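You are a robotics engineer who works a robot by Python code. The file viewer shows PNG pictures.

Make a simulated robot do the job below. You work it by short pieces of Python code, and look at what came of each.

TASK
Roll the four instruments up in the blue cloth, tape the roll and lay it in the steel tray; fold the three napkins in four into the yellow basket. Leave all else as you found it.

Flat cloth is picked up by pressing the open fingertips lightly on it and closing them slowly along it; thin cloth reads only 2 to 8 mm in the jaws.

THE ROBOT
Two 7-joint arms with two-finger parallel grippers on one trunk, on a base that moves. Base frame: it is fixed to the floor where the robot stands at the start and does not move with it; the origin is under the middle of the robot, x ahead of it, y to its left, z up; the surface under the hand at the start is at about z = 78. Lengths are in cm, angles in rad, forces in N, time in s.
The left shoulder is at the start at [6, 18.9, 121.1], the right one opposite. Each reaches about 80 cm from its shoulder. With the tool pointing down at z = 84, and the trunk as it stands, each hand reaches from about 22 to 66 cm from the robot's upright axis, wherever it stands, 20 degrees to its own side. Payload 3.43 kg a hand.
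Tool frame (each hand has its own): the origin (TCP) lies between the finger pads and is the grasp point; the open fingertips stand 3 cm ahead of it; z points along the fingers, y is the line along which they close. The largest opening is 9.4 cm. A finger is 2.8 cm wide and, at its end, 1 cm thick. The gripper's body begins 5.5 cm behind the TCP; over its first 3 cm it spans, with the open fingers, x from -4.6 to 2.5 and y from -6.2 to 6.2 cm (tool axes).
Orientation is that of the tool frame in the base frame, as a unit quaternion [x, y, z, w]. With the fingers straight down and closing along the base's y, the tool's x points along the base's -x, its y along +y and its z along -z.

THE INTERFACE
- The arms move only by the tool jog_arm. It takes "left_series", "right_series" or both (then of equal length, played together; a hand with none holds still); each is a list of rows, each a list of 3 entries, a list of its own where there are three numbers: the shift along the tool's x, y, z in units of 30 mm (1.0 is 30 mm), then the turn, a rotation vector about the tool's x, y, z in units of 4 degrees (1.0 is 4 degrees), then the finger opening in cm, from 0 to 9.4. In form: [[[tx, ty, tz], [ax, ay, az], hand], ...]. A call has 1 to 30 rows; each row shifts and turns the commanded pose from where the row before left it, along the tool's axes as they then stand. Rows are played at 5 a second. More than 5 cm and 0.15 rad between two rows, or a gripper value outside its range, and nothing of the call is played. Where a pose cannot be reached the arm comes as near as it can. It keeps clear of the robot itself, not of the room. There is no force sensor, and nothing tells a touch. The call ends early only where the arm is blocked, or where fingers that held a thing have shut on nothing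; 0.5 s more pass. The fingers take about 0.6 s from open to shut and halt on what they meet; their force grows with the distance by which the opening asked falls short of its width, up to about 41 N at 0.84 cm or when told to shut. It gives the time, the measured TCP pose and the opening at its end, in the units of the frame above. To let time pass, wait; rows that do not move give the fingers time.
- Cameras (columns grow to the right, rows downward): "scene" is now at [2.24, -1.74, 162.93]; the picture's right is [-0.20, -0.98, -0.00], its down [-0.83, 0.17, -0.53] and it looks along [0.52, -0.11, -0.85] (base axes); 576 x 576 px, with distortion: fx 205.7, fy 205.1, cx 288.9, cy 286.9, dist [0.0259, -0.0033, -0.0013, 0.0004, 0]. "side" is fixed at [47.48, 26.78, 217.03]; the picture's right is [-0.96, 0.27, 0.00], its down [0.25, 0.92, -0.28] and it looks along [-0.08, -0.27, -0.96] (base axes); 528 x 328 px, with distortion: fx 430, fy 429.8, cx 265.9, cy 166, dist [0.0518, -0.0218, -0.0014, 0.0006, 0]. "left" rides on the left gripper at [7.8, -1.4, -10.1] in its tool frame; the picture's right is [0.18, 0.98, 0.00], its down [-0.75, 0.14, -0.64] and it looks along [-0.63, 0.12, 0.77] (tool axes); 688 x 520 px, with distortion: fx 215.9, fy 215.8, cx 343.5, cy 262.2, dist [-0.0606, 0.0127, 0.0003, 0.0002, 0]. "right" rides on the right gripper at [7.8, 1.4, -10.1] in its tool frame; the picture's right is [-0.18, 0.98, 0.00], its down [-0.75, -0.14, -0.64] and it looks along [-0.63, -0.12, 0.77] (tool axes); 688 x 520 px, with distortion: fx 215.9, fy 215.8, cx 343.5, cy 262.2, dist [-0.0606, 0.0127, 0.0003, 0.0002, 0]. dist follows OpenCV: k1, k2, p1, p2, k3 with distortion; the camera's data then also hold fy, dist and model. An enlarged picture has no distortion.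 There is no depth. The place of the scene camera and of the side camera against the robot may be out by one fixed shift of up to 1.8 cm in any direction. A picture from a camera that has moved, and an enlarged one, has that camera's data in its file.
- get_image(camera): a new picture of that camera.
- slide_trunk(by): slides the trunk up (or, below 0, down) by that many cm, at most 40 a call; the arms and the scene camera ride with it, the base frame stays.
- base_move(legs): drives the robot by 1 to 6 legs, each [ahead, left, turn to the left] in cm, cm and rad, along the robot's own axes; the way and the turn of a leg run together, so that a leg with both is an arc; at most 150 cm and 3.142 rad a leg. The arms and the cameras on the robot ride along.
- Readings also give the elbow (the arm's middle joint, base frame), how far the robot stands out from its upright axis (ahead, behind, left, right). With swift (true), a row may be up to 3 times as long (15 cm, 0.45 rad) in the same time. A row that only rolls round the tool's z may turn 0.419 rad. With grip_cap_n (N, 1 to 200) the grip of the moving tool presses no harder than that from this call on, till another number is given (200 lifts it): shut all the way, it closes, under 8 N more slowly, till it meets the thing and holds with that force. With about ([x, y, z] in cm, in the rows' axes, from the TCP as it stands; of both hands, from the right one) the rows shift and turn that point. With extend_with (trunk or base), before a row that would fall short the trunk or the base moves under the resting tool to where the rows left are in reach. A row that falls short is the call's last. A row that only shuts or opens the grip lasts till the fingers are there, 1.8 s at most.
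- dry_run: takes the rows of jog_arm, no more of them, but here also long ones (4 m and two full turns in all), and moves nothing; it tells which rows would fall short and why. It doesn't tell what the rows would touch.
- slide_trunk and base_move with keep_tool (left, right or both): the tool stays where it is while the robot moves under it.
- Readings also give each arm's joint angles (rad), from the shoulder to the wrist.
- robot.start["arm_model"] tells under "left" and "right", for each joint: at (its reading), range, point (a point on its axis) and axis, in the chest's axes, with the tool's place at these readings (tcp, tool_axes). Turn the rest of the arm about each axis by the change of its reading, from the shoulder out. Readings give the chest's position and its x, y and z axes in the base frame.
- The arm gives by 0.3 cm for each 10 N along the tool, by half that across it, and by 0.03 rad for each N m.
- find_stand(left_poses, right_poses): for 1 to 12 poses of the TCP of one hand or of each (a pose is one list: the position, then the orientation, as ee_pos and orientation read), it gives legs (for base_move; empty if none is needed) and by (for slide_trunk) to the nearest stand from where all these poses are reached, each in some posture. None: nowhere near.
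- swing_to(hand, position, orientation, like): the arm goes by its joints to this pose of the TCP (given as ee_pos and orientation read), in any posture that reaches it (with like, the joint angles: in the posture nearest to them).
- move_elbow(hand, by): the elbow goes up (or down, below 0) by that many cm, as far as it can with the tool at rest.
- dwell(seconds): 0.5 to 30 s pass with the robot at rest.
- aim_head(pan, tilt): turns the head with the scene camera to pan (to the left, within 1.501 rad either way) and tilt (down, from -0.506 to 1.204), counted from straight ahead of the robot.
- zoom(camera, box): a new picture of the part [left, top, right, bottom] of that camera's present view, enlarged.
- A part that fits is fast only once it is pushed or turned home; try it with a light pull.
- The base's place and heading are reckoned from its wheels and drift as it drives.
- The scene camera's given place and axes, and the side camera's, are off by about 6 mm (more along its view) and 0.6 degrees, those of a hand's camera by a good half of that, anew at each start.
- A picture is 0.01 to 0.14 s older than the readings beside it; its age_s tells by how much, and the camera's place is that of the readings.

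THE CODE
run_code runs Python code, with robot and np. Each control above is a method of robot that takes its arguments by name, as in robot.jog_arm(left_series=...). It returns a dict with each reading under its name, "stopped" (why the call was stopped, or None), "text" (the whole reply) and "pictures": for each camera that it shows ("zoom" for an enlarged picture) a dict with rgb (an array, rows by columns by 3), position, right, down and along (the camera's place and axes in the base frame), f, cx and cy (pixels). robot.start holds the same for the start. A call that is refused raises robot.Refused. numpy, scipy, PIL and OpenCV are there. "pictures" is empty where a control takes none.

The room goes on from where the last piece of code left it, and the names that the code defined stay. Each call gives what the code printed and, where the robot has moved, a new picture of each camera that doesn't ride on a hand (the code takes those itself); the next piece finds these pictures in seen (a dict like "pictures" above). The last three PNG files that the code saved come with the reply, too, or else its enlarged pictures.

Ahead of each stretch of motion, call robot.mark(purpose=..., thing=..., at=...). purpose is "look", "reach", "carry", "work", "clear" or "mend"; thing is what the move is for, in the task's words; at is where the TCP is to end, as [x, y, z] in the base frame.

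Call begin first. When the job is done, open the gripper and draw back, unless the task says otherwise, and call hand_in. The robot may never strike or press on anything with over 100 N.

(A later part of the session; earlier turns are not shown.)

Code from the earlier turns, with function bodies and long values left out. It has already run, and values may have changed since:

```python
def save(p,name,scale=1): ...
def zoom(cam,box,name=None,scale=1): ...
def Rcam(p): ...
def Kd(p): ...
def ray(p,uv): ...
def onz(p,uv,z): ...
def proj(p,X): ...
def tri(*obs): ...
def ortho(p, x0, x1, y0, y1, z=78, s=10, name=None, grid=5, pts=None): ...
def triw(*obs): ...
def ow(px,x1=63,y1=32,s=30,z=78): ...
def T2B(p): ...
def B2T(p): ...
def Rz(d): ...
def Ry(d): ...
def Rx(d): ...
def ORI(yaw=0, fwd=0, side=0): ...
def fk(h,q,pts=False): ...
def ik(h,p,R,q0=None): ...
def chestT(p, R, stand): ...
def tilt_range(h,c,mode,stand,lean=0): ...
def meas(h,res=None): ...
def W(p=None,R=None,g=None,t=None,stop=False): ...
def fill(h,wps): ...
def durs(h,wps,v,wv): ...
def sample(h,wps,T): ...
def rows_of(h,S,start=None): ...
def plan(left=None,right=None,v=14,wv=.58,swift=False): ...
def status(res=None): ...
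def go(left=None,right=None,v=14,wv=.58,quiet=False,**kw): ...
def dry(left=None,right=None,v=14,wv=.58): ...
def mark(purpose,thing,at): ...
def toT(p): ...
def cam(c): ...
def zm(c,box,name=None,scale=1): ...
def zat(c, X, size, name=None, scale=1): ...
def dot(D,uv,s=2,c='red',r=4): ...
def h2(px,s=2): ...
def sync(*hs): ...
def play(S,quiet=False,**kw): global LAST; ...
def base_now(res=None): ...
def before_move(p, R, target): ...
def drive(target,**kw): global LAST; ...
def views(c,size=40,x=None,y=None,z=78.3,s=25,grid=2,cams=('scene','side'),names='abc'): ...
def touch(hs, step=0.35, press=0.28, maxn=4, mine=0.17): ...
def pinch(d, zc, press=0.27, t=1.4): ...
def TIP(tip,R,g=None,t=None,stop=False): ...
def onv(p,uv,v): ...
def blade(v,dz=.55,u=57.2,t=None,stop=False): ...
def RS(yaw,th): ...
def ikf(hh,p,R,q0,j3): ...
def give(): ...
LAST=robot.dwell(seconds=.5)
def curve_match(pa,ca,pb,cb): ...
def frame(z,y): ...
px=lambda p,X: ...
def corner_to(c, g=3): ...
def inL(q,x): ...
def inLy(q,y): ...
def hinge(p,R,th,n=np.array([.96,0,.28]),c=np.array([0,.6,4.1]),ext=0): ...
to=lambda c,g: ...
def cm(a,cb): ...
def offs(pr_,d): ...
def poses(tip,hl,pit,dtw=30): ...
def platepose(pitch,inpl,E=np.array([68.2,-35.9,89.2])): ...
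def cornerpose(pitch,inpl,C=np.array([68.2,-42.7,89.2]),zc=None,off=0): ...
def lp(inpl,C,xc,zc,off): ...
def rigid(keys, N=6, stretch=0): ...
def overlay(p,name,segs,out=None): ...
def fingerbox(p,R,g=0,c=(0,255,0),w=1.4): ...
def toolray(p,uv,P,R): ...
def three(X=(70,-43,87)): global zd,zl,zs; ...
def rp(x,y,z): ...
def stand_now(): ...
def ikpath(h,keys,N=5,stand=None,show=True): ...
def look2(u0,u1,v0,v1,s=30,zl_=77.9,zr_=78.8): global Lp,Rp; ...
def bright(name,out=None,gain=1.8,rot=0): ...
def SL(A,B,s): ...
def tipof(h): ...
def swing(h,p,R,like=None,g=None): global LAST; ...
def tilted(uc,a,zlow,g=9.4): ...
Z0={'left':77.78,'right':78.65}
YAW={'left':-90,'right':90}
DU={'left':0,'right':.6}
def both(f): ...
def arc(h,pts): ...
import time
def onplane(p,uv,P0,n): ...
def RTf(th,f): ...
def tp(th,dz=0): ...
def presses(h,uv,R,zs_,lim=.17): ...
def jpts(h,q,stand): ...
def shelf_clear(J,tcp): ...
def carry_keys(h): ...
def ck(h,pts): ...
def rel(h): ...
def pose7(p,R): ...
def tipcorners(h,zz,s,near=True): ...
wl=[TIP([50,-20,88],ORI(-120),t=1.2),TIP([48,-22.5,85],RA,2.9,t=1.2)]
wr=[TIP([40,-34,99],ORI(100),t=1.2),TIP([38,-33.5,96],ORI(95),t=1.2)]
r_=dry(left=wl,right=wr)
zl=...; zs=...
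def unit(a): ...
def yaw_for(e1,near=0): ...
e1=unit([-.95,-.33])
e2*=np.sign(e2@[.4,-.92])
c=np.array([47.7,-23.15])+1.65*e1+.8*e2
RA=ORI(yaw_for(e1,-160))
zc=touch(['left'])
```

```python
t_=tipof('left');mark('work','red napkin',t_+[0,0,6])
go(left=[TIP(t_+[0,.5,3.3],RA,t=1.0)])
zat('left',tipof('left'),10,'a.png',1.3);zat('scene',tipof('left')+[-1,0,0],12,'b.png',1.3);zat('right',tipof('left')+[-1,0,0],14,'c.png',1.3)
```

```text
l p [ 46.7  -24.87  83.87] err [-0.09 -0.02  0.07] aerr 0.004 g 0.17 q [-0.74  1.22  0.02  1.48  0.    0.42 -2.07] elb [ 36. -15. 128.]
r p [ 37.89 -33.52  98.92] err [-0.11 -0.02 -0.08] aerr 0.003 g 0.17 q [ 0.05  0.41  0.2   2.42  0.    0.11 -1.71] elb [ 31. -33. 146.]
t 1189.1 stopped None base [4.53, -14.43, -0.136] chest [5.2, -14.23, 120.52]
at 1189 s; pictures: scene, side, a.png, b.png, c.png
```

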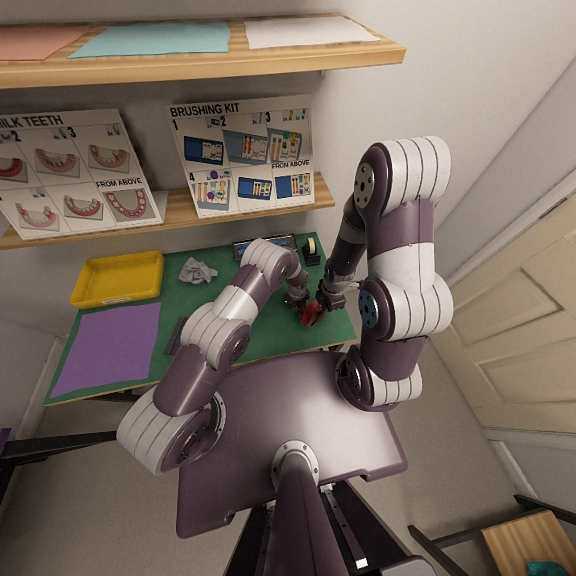

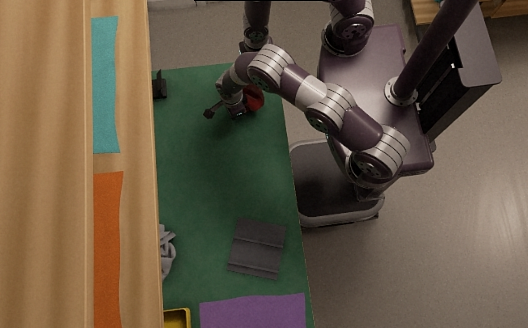

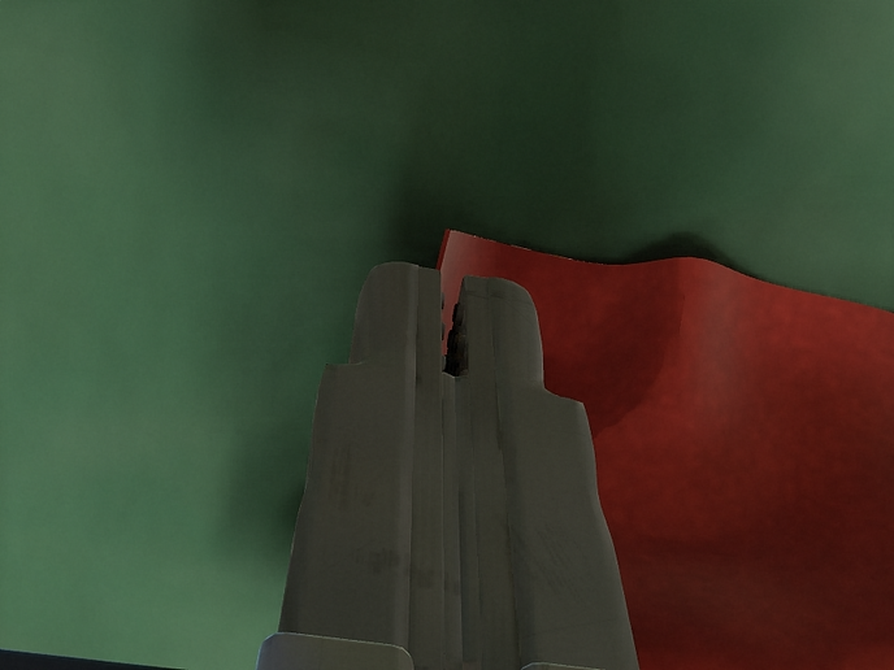

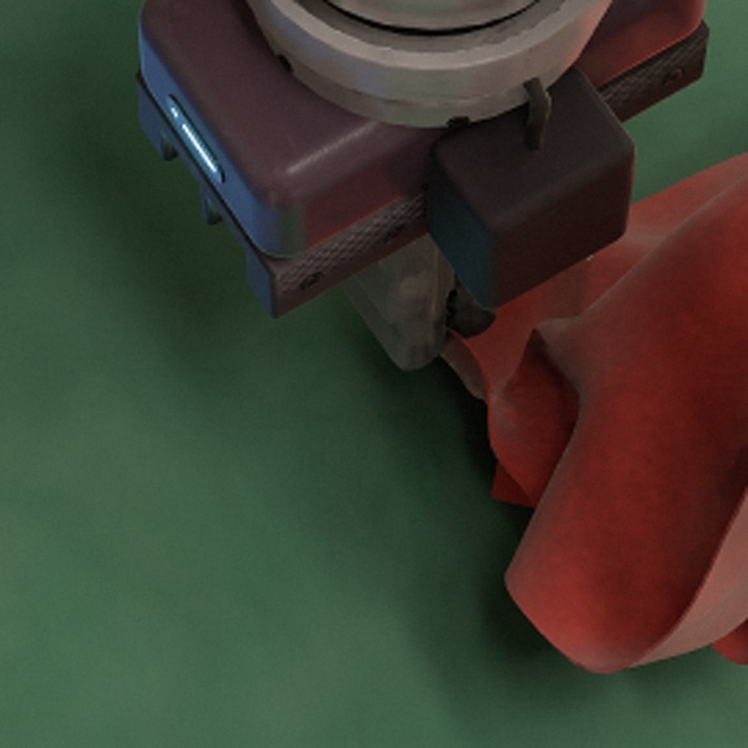

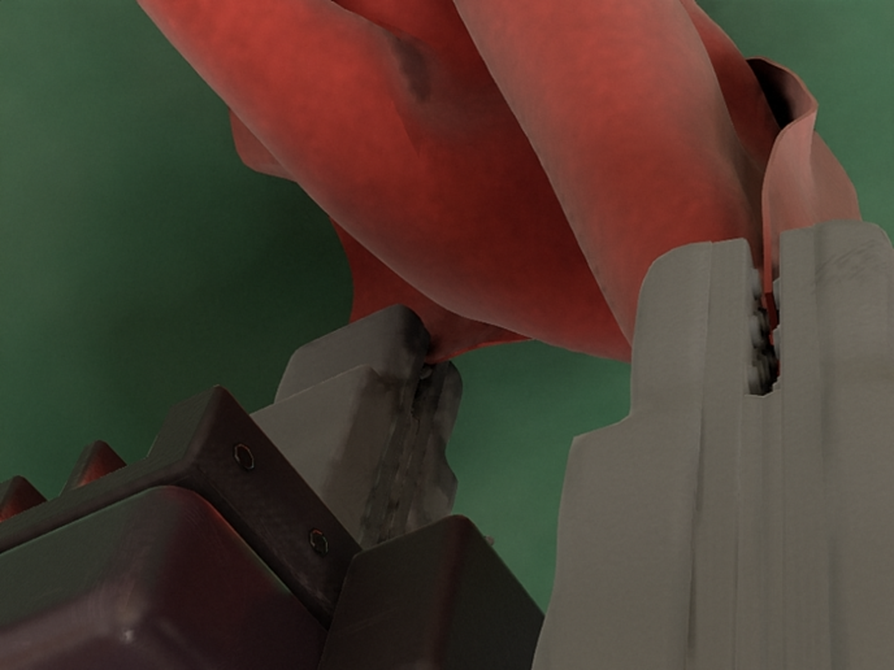

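```python
wl=[TIP([48,-19,88],ORI(-145,3),t=1.0),TIP([52,-9,100],ORI(-112,15),t=1.4),TIP([58,-0.5,110.5],ORI(-90,32),t=1.4)]
wr=[TIP([41,-33,99],ORI(93,3),t=1.0),TIP([50,-30,105],ORI(90,16),t=1.4),TIP([58.6,-27,111.3],ORI(90,32),t=1.4)]
mark('work','red napkin',wl[-1]['p'])
r_=dry(left=wl,right=wr)
if 'every row' in r_['text']:
    go(left=wl,right=wr)
    zs=zat('scene',[58,-14,96],44,'a.png',1.6)
    zl=zm('left',[180,60,520,380],'b.png',1.3);zr=zm('right',[180,60,520,380],'c.png',1.3);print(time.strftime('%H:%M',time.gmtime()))
```

```text
19 rows; every row is in reach
l p [ 56.26  -0.44 113.16] err [-0.15  0.06  0.12] aerr 0.004 g 0.17 q [-0.18  0.24  0.15  2.06 -0.6   0.16 -0.82] elb [ 26.   3. 149.]
r p [ 56.84 -26.95 113.79] err [-0.17  0.05 -0.05] aerr 0.006 g 0.17 q [-0.16  0.27  0.08  2.08 -0.52  0.17 -0.92] elb [ 26. -30. 149.]
t 1193.4 stopped None base [4.53, -14.43, -0.136] chest [5.2, -14.11, 120.52]
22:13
at 1195 s; pictures: scene, side, a.png, b.png, c.png
```

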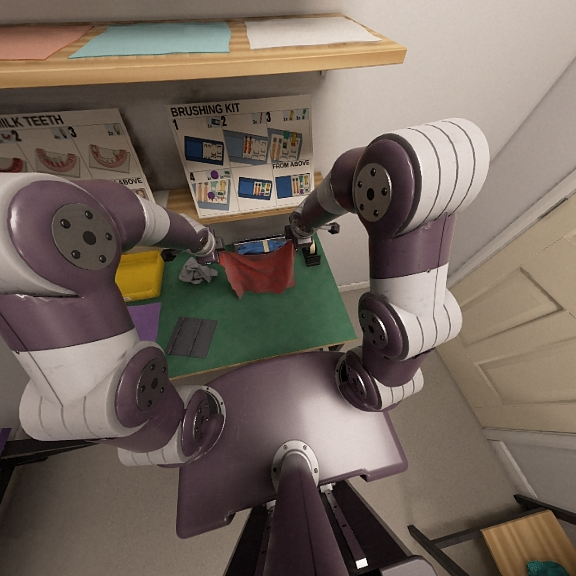

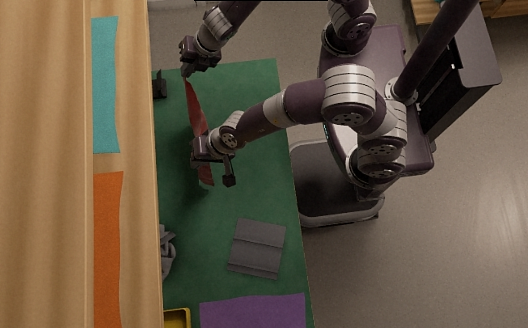

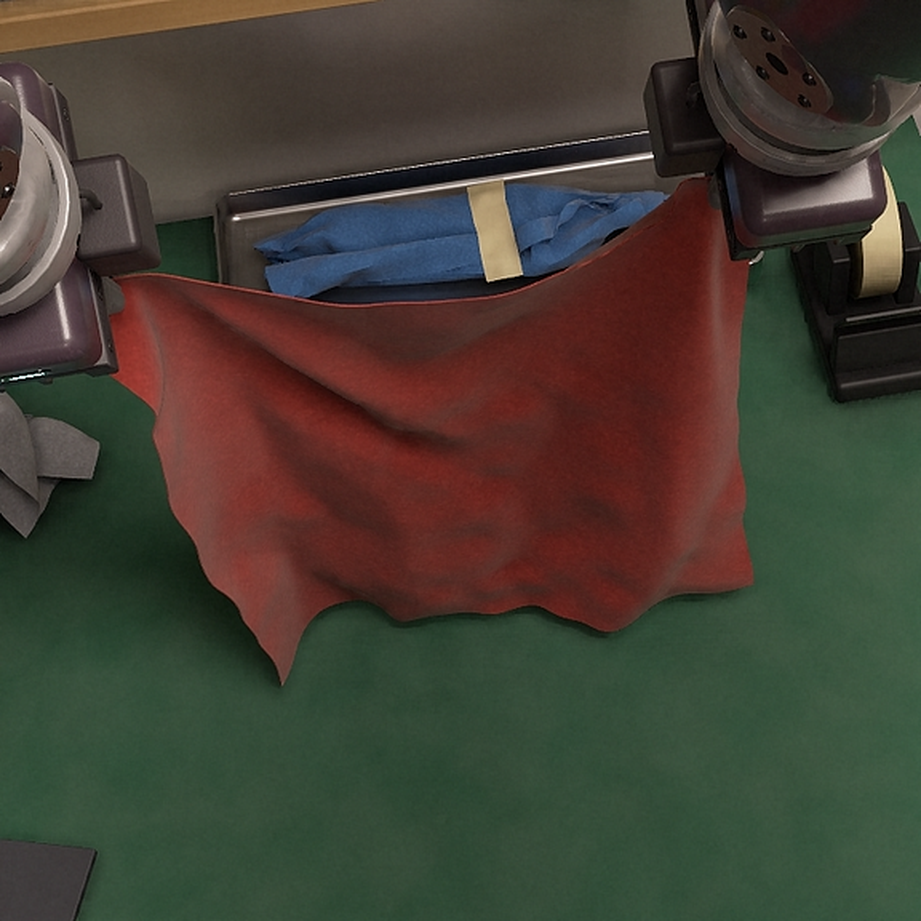

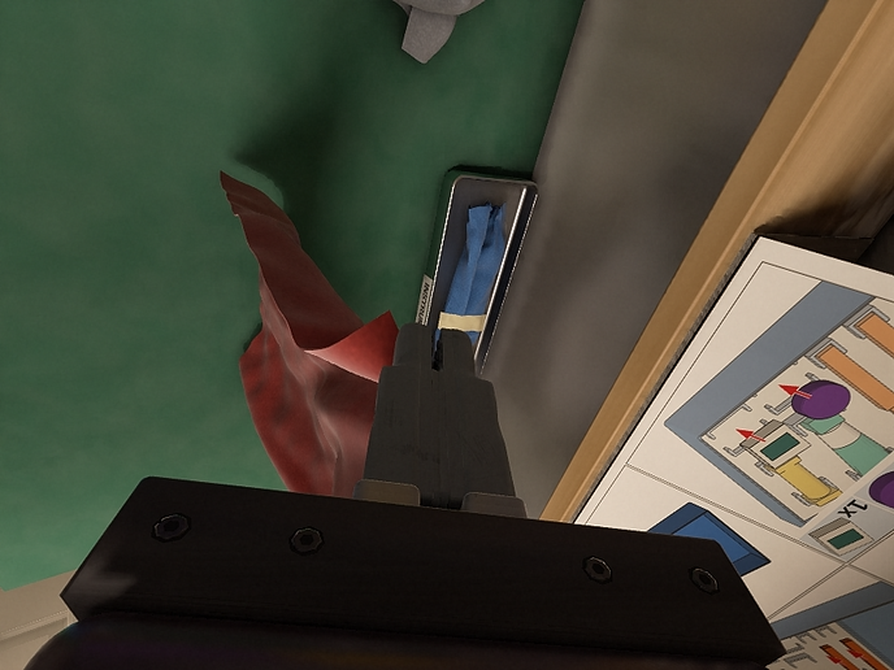

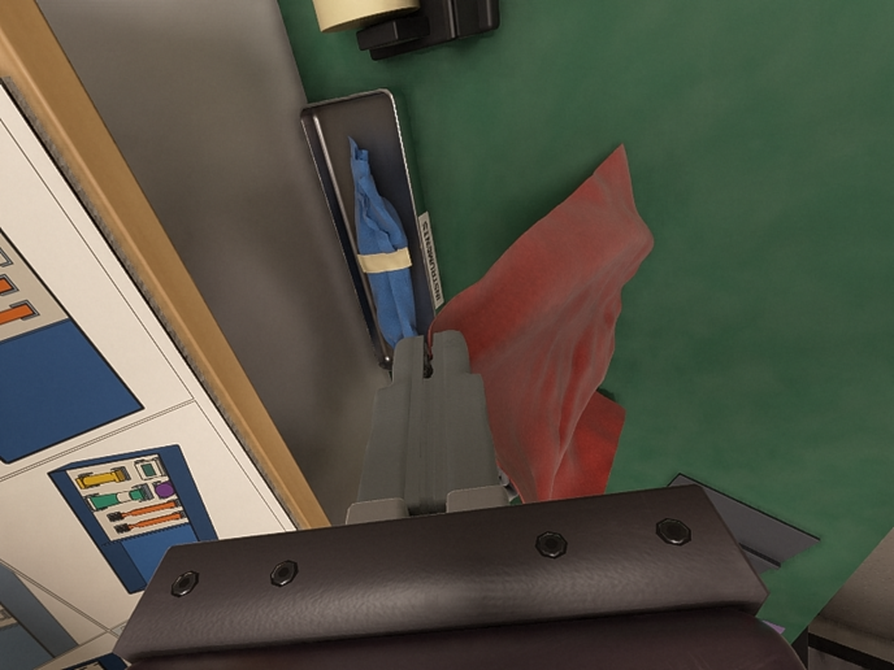

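```python
V={'left':0.3,'right':-27.6}
Pd=[(66.5,35.3,40,1.4),(64,32,38,.8),(60,29,36,.8),(55,26,33,.8),(48,20,28,1.0),(41,13,20,1.0),(35.5,7,10,1.0)]
Pf=[(38,10,5,.8),(46,13,0,1),(55,10,0,1),(60,4,0,1),(62,1.2,0,1)]
r_=dry(**both(lambda h:arc(h,Pd+Pf)))
r_=dry(**both(lambda h:arc(h,Pd)))
if 'every row' in r_['text']:
    mark('work','red napkin',[35,0.3,88])
    go(**both(lambda h:arc(h,Pd[:1])),quiet=True)
    zs=zat('scene',[64,-14,96],44,'a.png',1.3)
    go(**both(lambda h:arc(h,Pd[1:])))
    zs=zat('scene',[50,-14,80],50);ortho(zs,30,72,-36,10,z=78.5,s=22,name='b.png',grid=2);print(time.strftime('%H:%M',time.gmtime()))
```

```text
58 rows; left hand would fall short: row 22 (row 22: the arm can't take that pose from this posture; short by 1.7 cm and 0.017 rad; another posture of the arm reaches the last pose; with extend_with the robot looks for a place from which the rows are in reach)
right hand would fall short: row 22 (row 22: the arm can't take that pose from this posture; short by 2.2 cm and 0.017 rad; another posture of the arm reaches the last pose; with extend_with the robot looks for a place from which the rows are in reach)
34 rows; every row is in reach
l p [34.93  0.23 87.76] err [-0.05 -0.07  0.03] aerr 0.004 g 0.17 q [-0.28 -0.06  1.51  1.68 -2.85  0.16  1.56] elb [ 28.   1. 135.]
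r p [ 35.49 -27.54  88.5 ] err [-0.09  0.06 -0.1 ] aerr 0.002 g 0.17 q [-0.24 -0.11  1.52  1.68 -2.79  0.12  1.46] elb [ 27. -29. 136.]
t 1206.1 stopped None base [4.53, -14.43, -0.136] chest [5.11, -14.09, 120.61]
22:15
at 1206 s; pictures: scene, side, a.png, b.png
```

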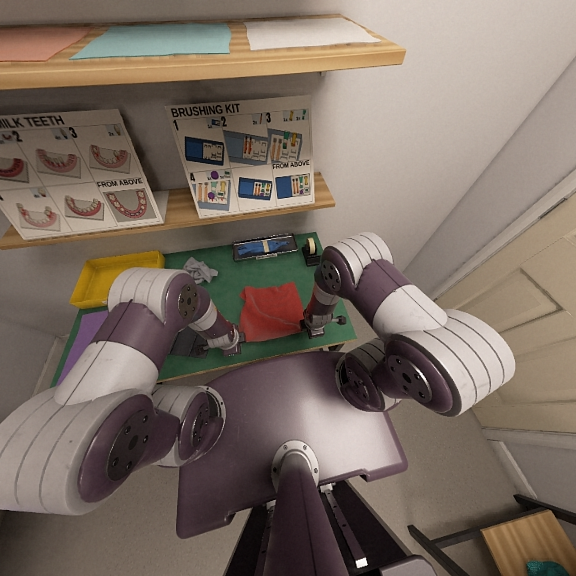

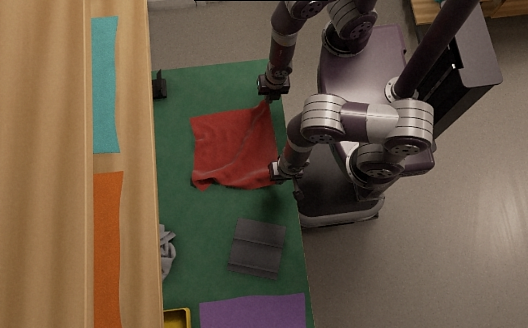

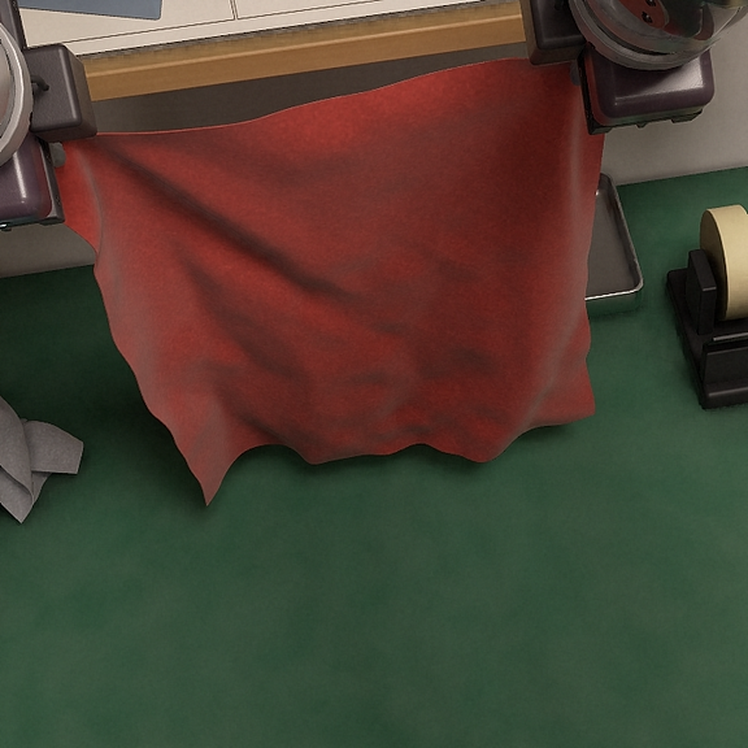

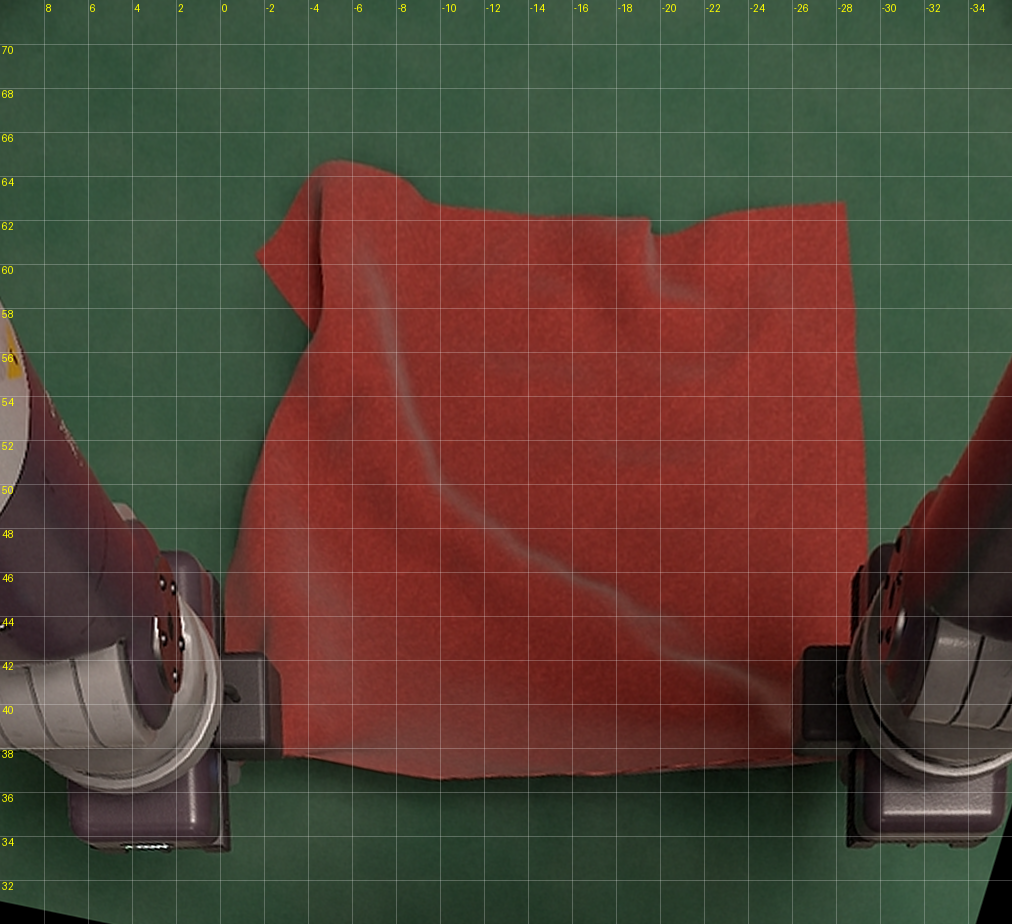

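```python
def lay(h):
    w=arc(h,[(34,3.5,12,.6),(32.8,0.9,14,.8)]);w[-1]['stop']=True
    return w+[W(g=1.6,t=.4)]+arc(h,[(31.5,1.0,15,.6),(31.2,5,16,.6),(38,12,25,.8)])
wps=both(lay);r_=dry(**wps)
if 'every row' in r_['text']:
    go(**wps)
    zs=zat('scene',[50,-14,80],50);ortho(zs,28,72,-36,10,z=78.5,s=22,name='b.png',grid=2)
```

```text
19 rows; left hand would fall short: row 7, 12, 13, 14, 15 (row 7: joint 3, 5 at its end (1 is at the shoulder); short by 0.4 cm and 0.017 rad; another posture of the arm reaches the last pose; with extend_with the robot looks for a place from which the rows are in reach)
right hand would fall short: row 5, 13, 14, 15 (row 5: joint 3, 5 at its end (1 is at the shoulder); short by 1.1 cm and 0.017 rad; another posture of the arm reaches the last pose; with extend_with the robot looks for a place from which the rows are in reach)
at 1206 s; pictures: scene, side
```

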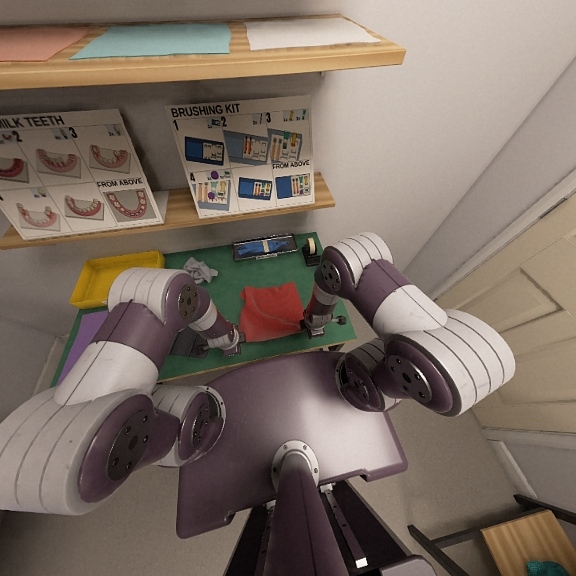

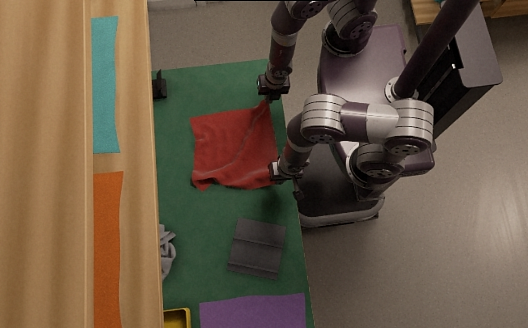

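```python
def arcs(h,pts): return [TIP([u+DU[h],V[h],Z0[h]+dz],ORI(YAW[h],a,sd),t=t) for u,dz,a,sd,t in pts]
def lay(h):
    w=arcs(h,[(34,3.5,6,-7,.6),(32.8,1.0,4,-10,.8)]);w[-1]['stop']=True
    return w+[W(g=1.6,t=.4)]+arcs(h,[(31.5,1.1,3,-11,.6),(31.4,5,2,-12,.6),(42,11,0,-13,1.0),(55,9,-2,-5,1.0)])
wps=both(lay);r_=dry(**wps)
if 'every row' in r_['text']:
    mark('clear','red napkin',[55,0,90])
    go(**wps)
    zs=zat('scene',[50,-14,80],50);ortho(zs,28,72,-36,10,z=78.5,s=22,name='a.png',grid=2)
    Lp=cam('left');ortho(Lp,50,70,-14,6,z=78.0,s=40,name='b.png',grid=1)
    Rp=cam('right');ortho(Rp,50,70,-36,-16,z=78.8,s=40,name='c.png',grid=1)
```

```text
25 rows; left hand would fall short: row 2, 3, 5, 10, 21, 22, 23, 24, 25 (row 2: joint 3, 5 at its end (1 is at the shoulder); short by 1.7 cm and 0.07 rad; another posture of the arm reaches the last pose; with extend_with the robot looks for a place from which the rows are in reach)
at 1206 s; pictures: scene, side
```

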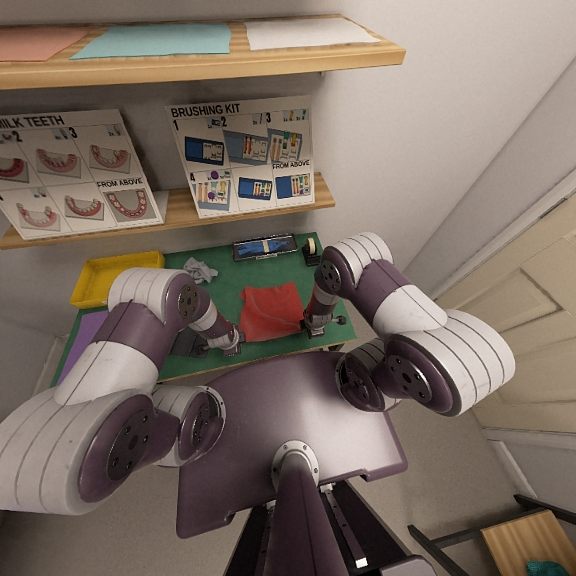

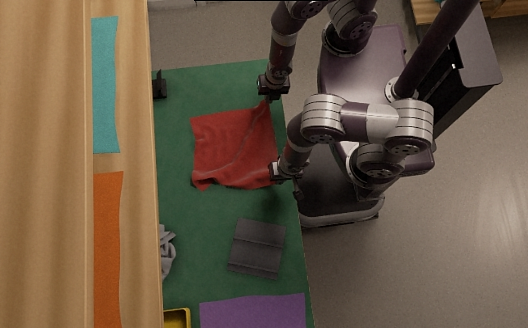

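```python
OUT={'left':1,'right':-1}
def arcs(h,pts): return [TIP([u+DU[h],V[h],Z0[h]+dz],ORI(YAW[h],a,sd*OUT[h]),t=t) for u,dz,a,sd,t in pts]
def lay(h):
    w=arcs(h,[(34,3.5,6,7,.6),(32.8,1.0,4,10,.8)]);w[-1]['stop']=True
    return w+[W(g=1.6,t=.4)]+arcs(h,[(31.5,1.1,3,11,.6),(31.4,5,2,12,.6),(42,11,0,13,1.0),(55,9,-2,5,1.0)])
wps=both(lay);r_=dry(**wps)
if 'every row' in r_['text']:
    mark('clear','red napkin',[55,0,90])
    go(**wps)
    zs=zat('scene',[50,-14,80],50);ortho(zs,28,72,-36,10,z=78.5,s=22,name='a.png',grid=2)
    Lp=cam('left');ortho(Lp,50,70,-14,6,z=78.0,s=40,name='b.png',grid=1)
    Rp=cam('right');ortho(Rp,50,70,-36,-16,z=78.8,s=40,name='c.png',grid=1)
```

```text
25 rows; every row is in reach
l p [5.498e+01 7.000e-02 8.983e+01] err [-0.12  0.03  0.06] aerr 0.009 g 1.55 q [-0.17  1.16 -0.25  1.82 -0.17  0.47 -1.25] elb [ 42.   1. 134.]
r p [ 55.67 -27.36  90.56] err [-0.04 -0.02 -0.08] aerr 0.005 g 1.62 q [-0.15  1.16 -0.27  1.82 -0.17  0.49 -1.26] elb [ 42. -28. 134.]
t 1212.7 stopped None base [4.53, -14.43, -0.136] chest [5.32, -14.13, 120.46]
at 1213 s; pictures: scene, side, a.png, b.png, c.png
```

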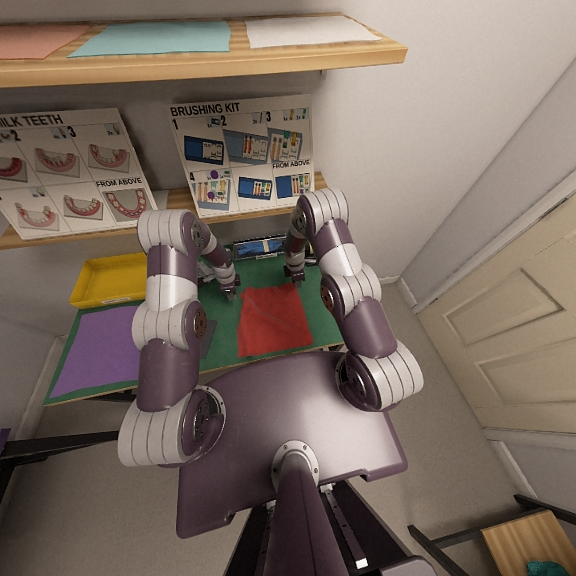

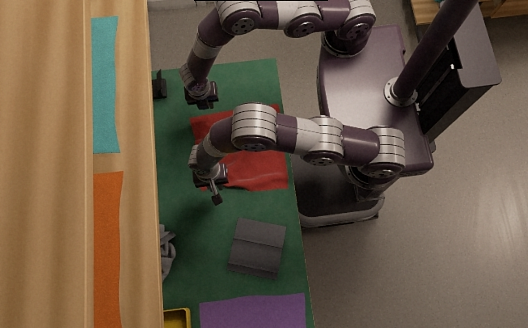

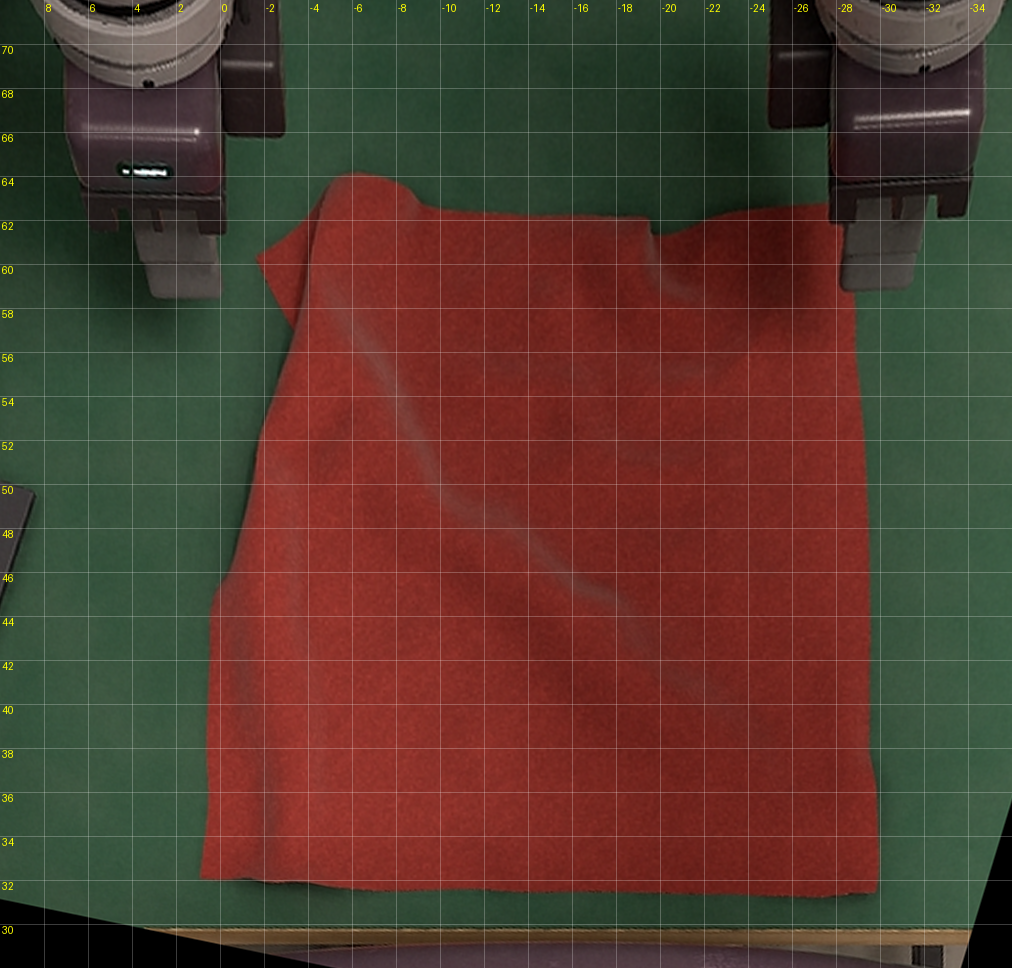

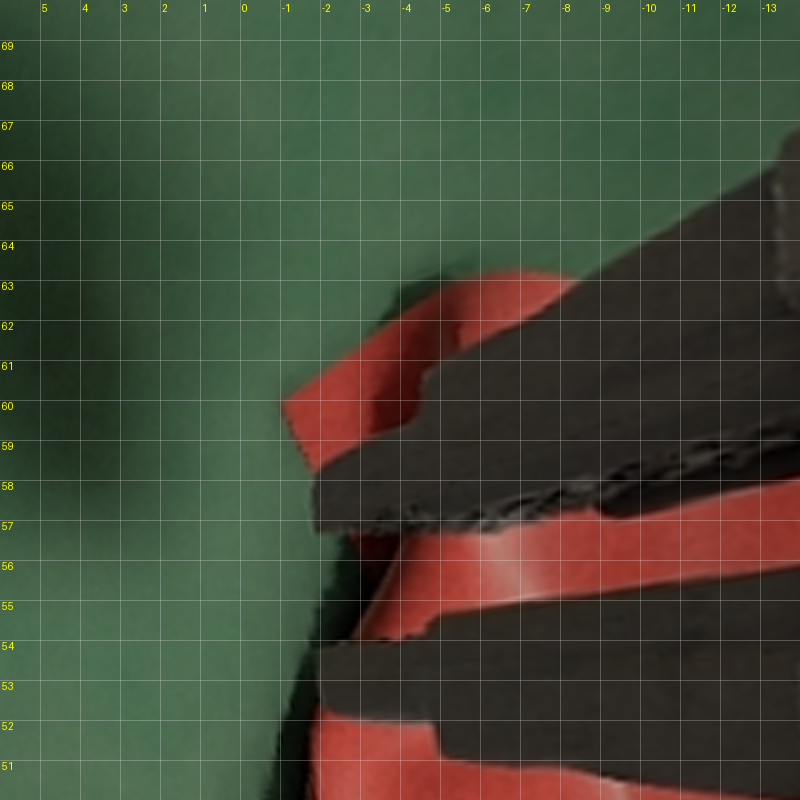

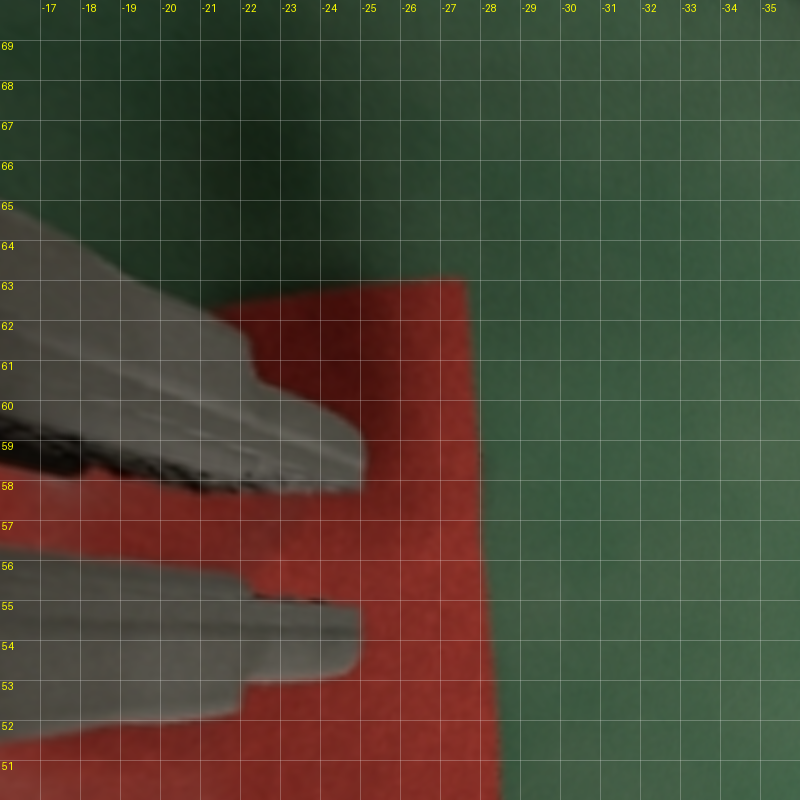

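```python
def scoop_pose(h,apex,e1,e2s,off1=1.5,g=2.7,gap=.45,tilt=5,near=None):
    e1=unit(e1);e2=np.array([-e1[1],e1[0]]);e2*=np.sign(e2@e2s)
    R=ORI(yaw_for(e1,YAW[h] if near is None else near));sg=np.sign(-e2@R[:2,1]);R=R@Rx(tilt*sg)
    c=np.array(apex)+off1*e1+(g/2+.18-gap)*e2
    return c,R,e2
def scoop_down(S,g=2.7,hover=3.0,t0=1.0):
    w={h:[TIP([*S[h][0],Z0[h]+hover],S[h][1],g,t=t0),TIP([*S[h][0],Z0[h]+.05],S[h][1],t=.8),W(t=.2)] for h in S}
    r_=dry(**w);assert 'every row' in r_['text']
    go(**w,quiet=True);return touch(list(S),step=.25)
S={'left':scoop_pose('left',(60.0,-1.05),(.57,-.82),(-1,0),off1=.9),'right':scoop_pose('right',(63.1,-27.6),(-.08,1),(-1,0))}
mark('reach','red napkin',[*S['left'][0],80.8])
zc=scoop_down(S)
zat('left',tipof('left'),10,'a.png',1);zat('right',tipof('right'),10,'b.png',1)
```

```text
10 rows; every row is in reach
touch {'left': 80.83, 'right': 81.88} {'left': 0.26, 'right': 0.19}
at 1216 s; pictures: scene, side, a.png, b.png
```

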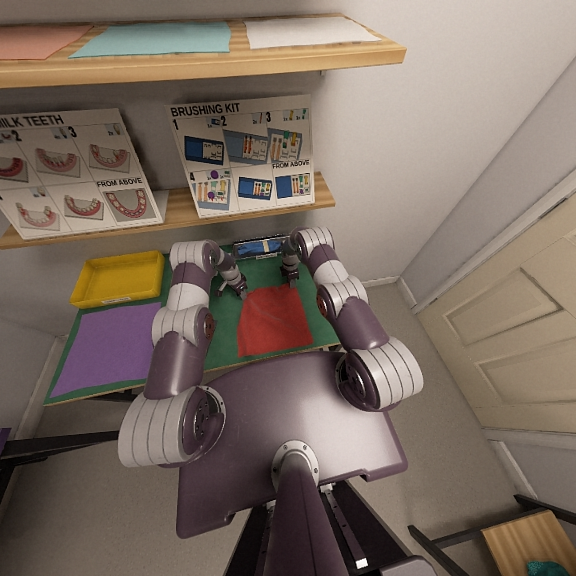

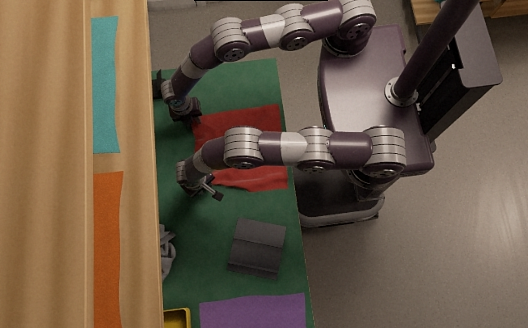

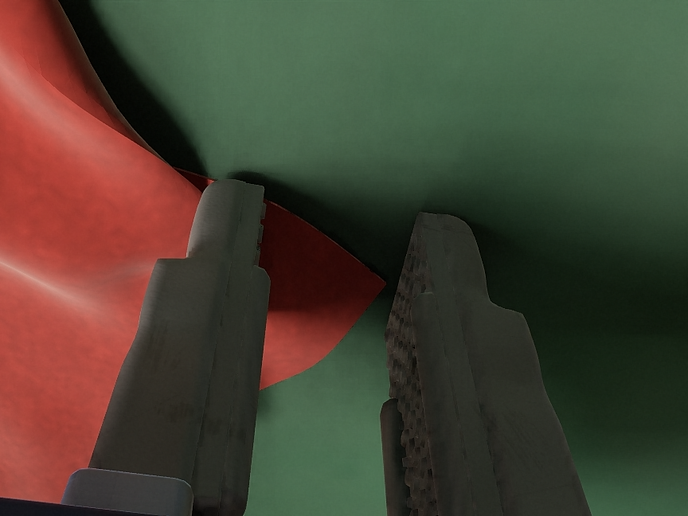

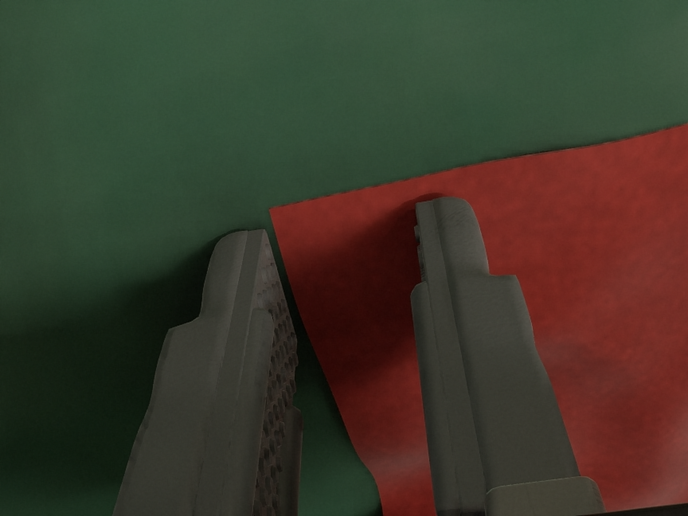

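```python
mark('work','red napkin',[61,0,84])
pinch({h:S[h][2]*1.2 for h in S},zc,press=.3,t=1.2)
zat('left',tipof('left'),10,'a.png',1);zat('right',tipof('right'),10,'b.png',1)
print(tipof('left'),tipof('right'))
if min(LAST['left_grip_width'],LAST['right_grip_width'])>.08:
    go(left=[TIP([59.5,-1.3,80],ORI(-70,-3),t=.8),TIP([60.3,0.8,81.3],ORI(-88,0),t=.8)],right=[TIP([60.8,-26.6,80.8],ORI(92,-3),t=.8),TIP([60.9,-27.2,82.1],ORI(90,0),t=.8)])
    zs=zat('scene',[50,-14,80],50);ortho(zs,28,72,-36,10,z=78.5,s=22,name='c.png',grid=2)
```

```text
l p [58.8  -2.85 80.72] err [-0.06  0.1   0.19] aerr 0.005 g 0.17 q [-0.16  1.48 -0.23  1.4   0.11  0.55 -0.9 ] elb [ 44.   1. 124.]
r p [ 61.15 -26.32  81.86] err [ 0.18 -0.05  0.28] aerr 0.008 g 0.1 q [-0.12  1.52 -0.27  1.3   0.01  0.67 -1.54] elb [ 45. -28. 123.]
t 1218.3 stopped None base [4.53, -14.44, -0.136] chest [5.27, -14.15, 120.45]
[58.64156487 -3.09035634 77.54141591] [ 60.70764333 -26.28659619  78.59141591]
l p [60.17  0.85 84.34] err [-0.13  0.05  0.04] aerr 0.004 g 0.17 q [-0.1   1.36 -0.22  1.5  -0.    0.5  -1.43] elb [ 44.   2. 127.]
r p [ 60.86 -27.2   84.99] err [-0.04 -0.   -0.11] aerr 0.004 g 0.1 q [-0.1   1.37 -0.25  1.49 -0.    0.52 -1.46] elb [ 44. -29. 127.]
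t 1220.3 stopped None base [4.53, -14.43, -0.136] chest [5.37, -14.12, 120.45]
at 1220 s; pictures: scene, side, a.png, b.png, c.png
```

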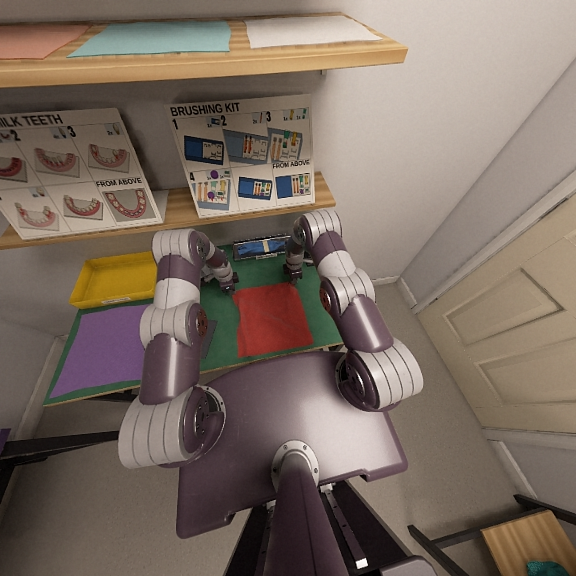

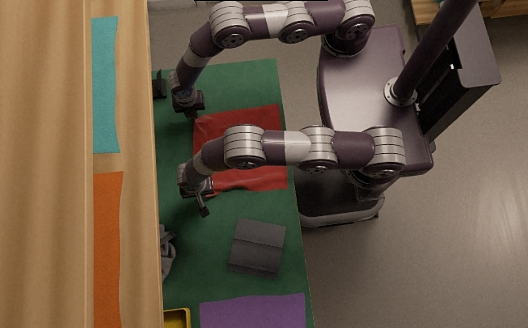

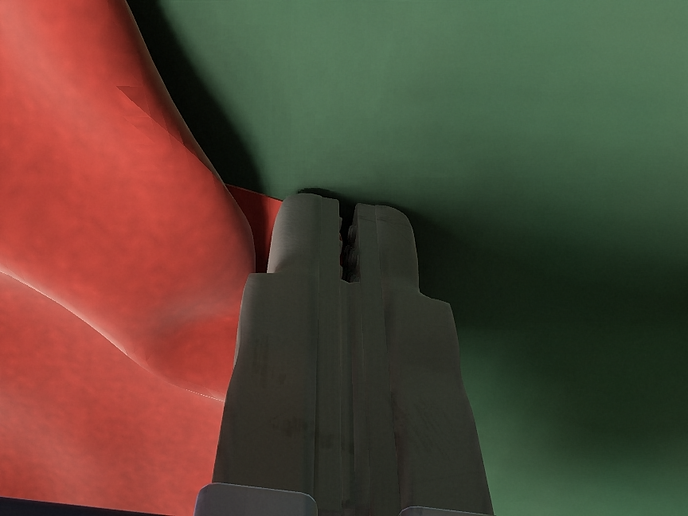

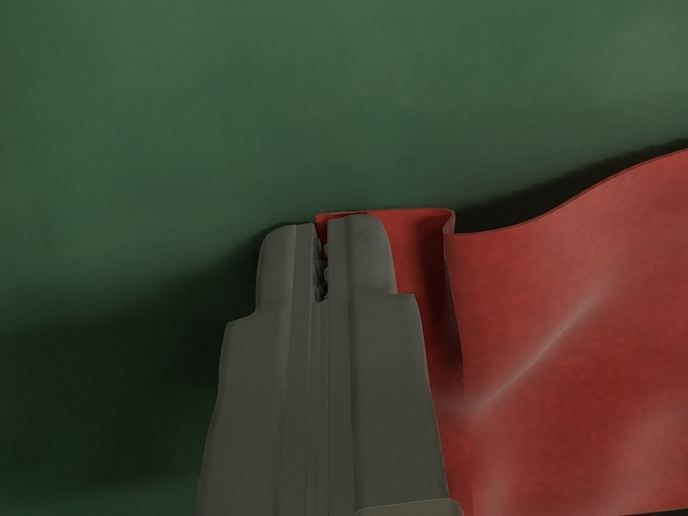

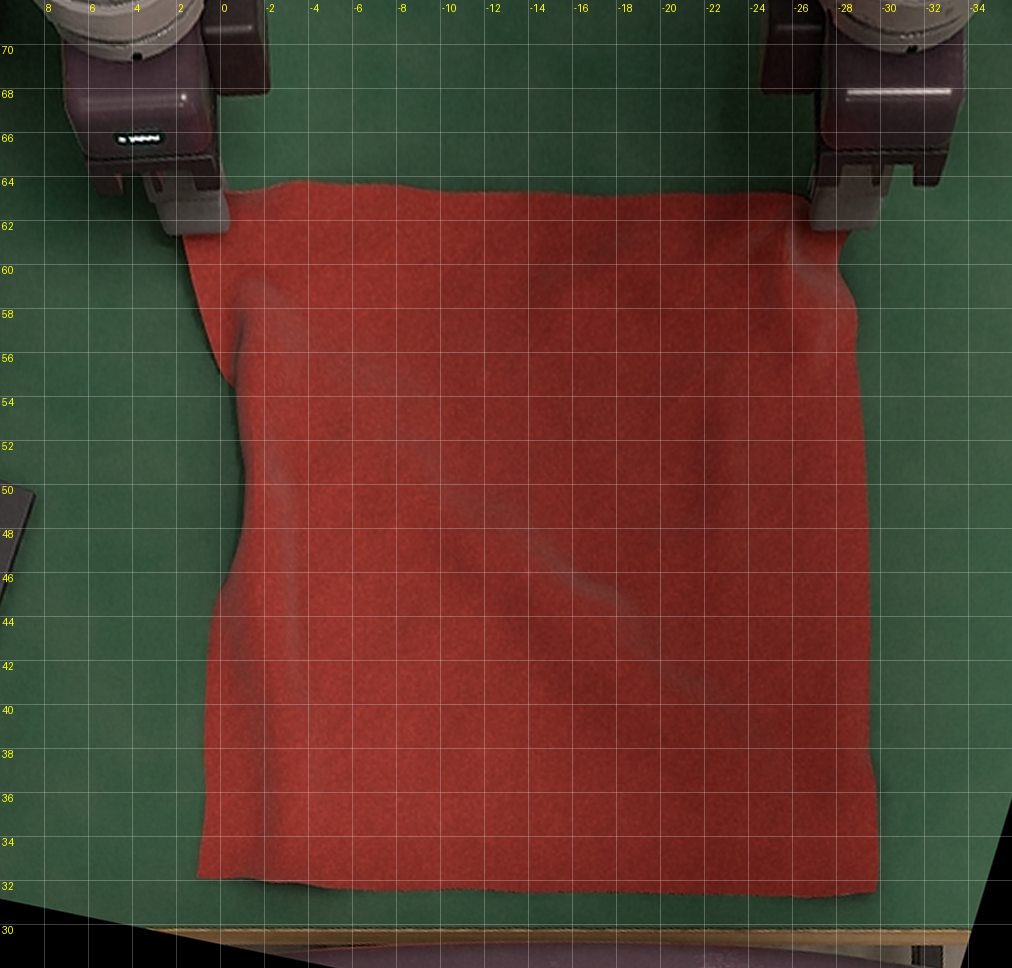

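```python
V={'left':0.9,'right':-27.3}
wps=both(lambda h:arcs(h,[(60.5,9,5,0,.8),(58,16,10,3,1.0)]));r_=dry(**wps)
if 'every row' in r_['text']:
    go(**wps)
    zat('left',tipof('left'),12,'a.png',1);zat('right',tipof('right'),12,'b.png',1)
    zs=zat('scene',[50,-14,80],52);ortho(zs,28,72,-36,10,z=78.5,s=22,name='c.png',grid=2)
```

```text
9 rows; every row is in reach
l p [57.3   0.77 96.77] err [-0.18  0.03  0.04] aerr 0.006 g 0.17 q [-0.14  0.91 -0.18  1.94 -0.24  0.31 -1.2 ] elb [ 38.   2. 140.]
r p [ 57.83 -27.21  97.62] err [-0.25 -0.06  0.02] aerr 0.004 g 0.1 q [-0.14  0.92 -0.21  1.94 -0.23  0.34 -1.22] elb [ 38. -29. 140.]
t 1223.2 stopped None base [4.53, -14.43, -0.136] chest [5.3, -14.13, 120.46]
at 1223 s; pictures: scene, side, a.png, b.png, c.png
```

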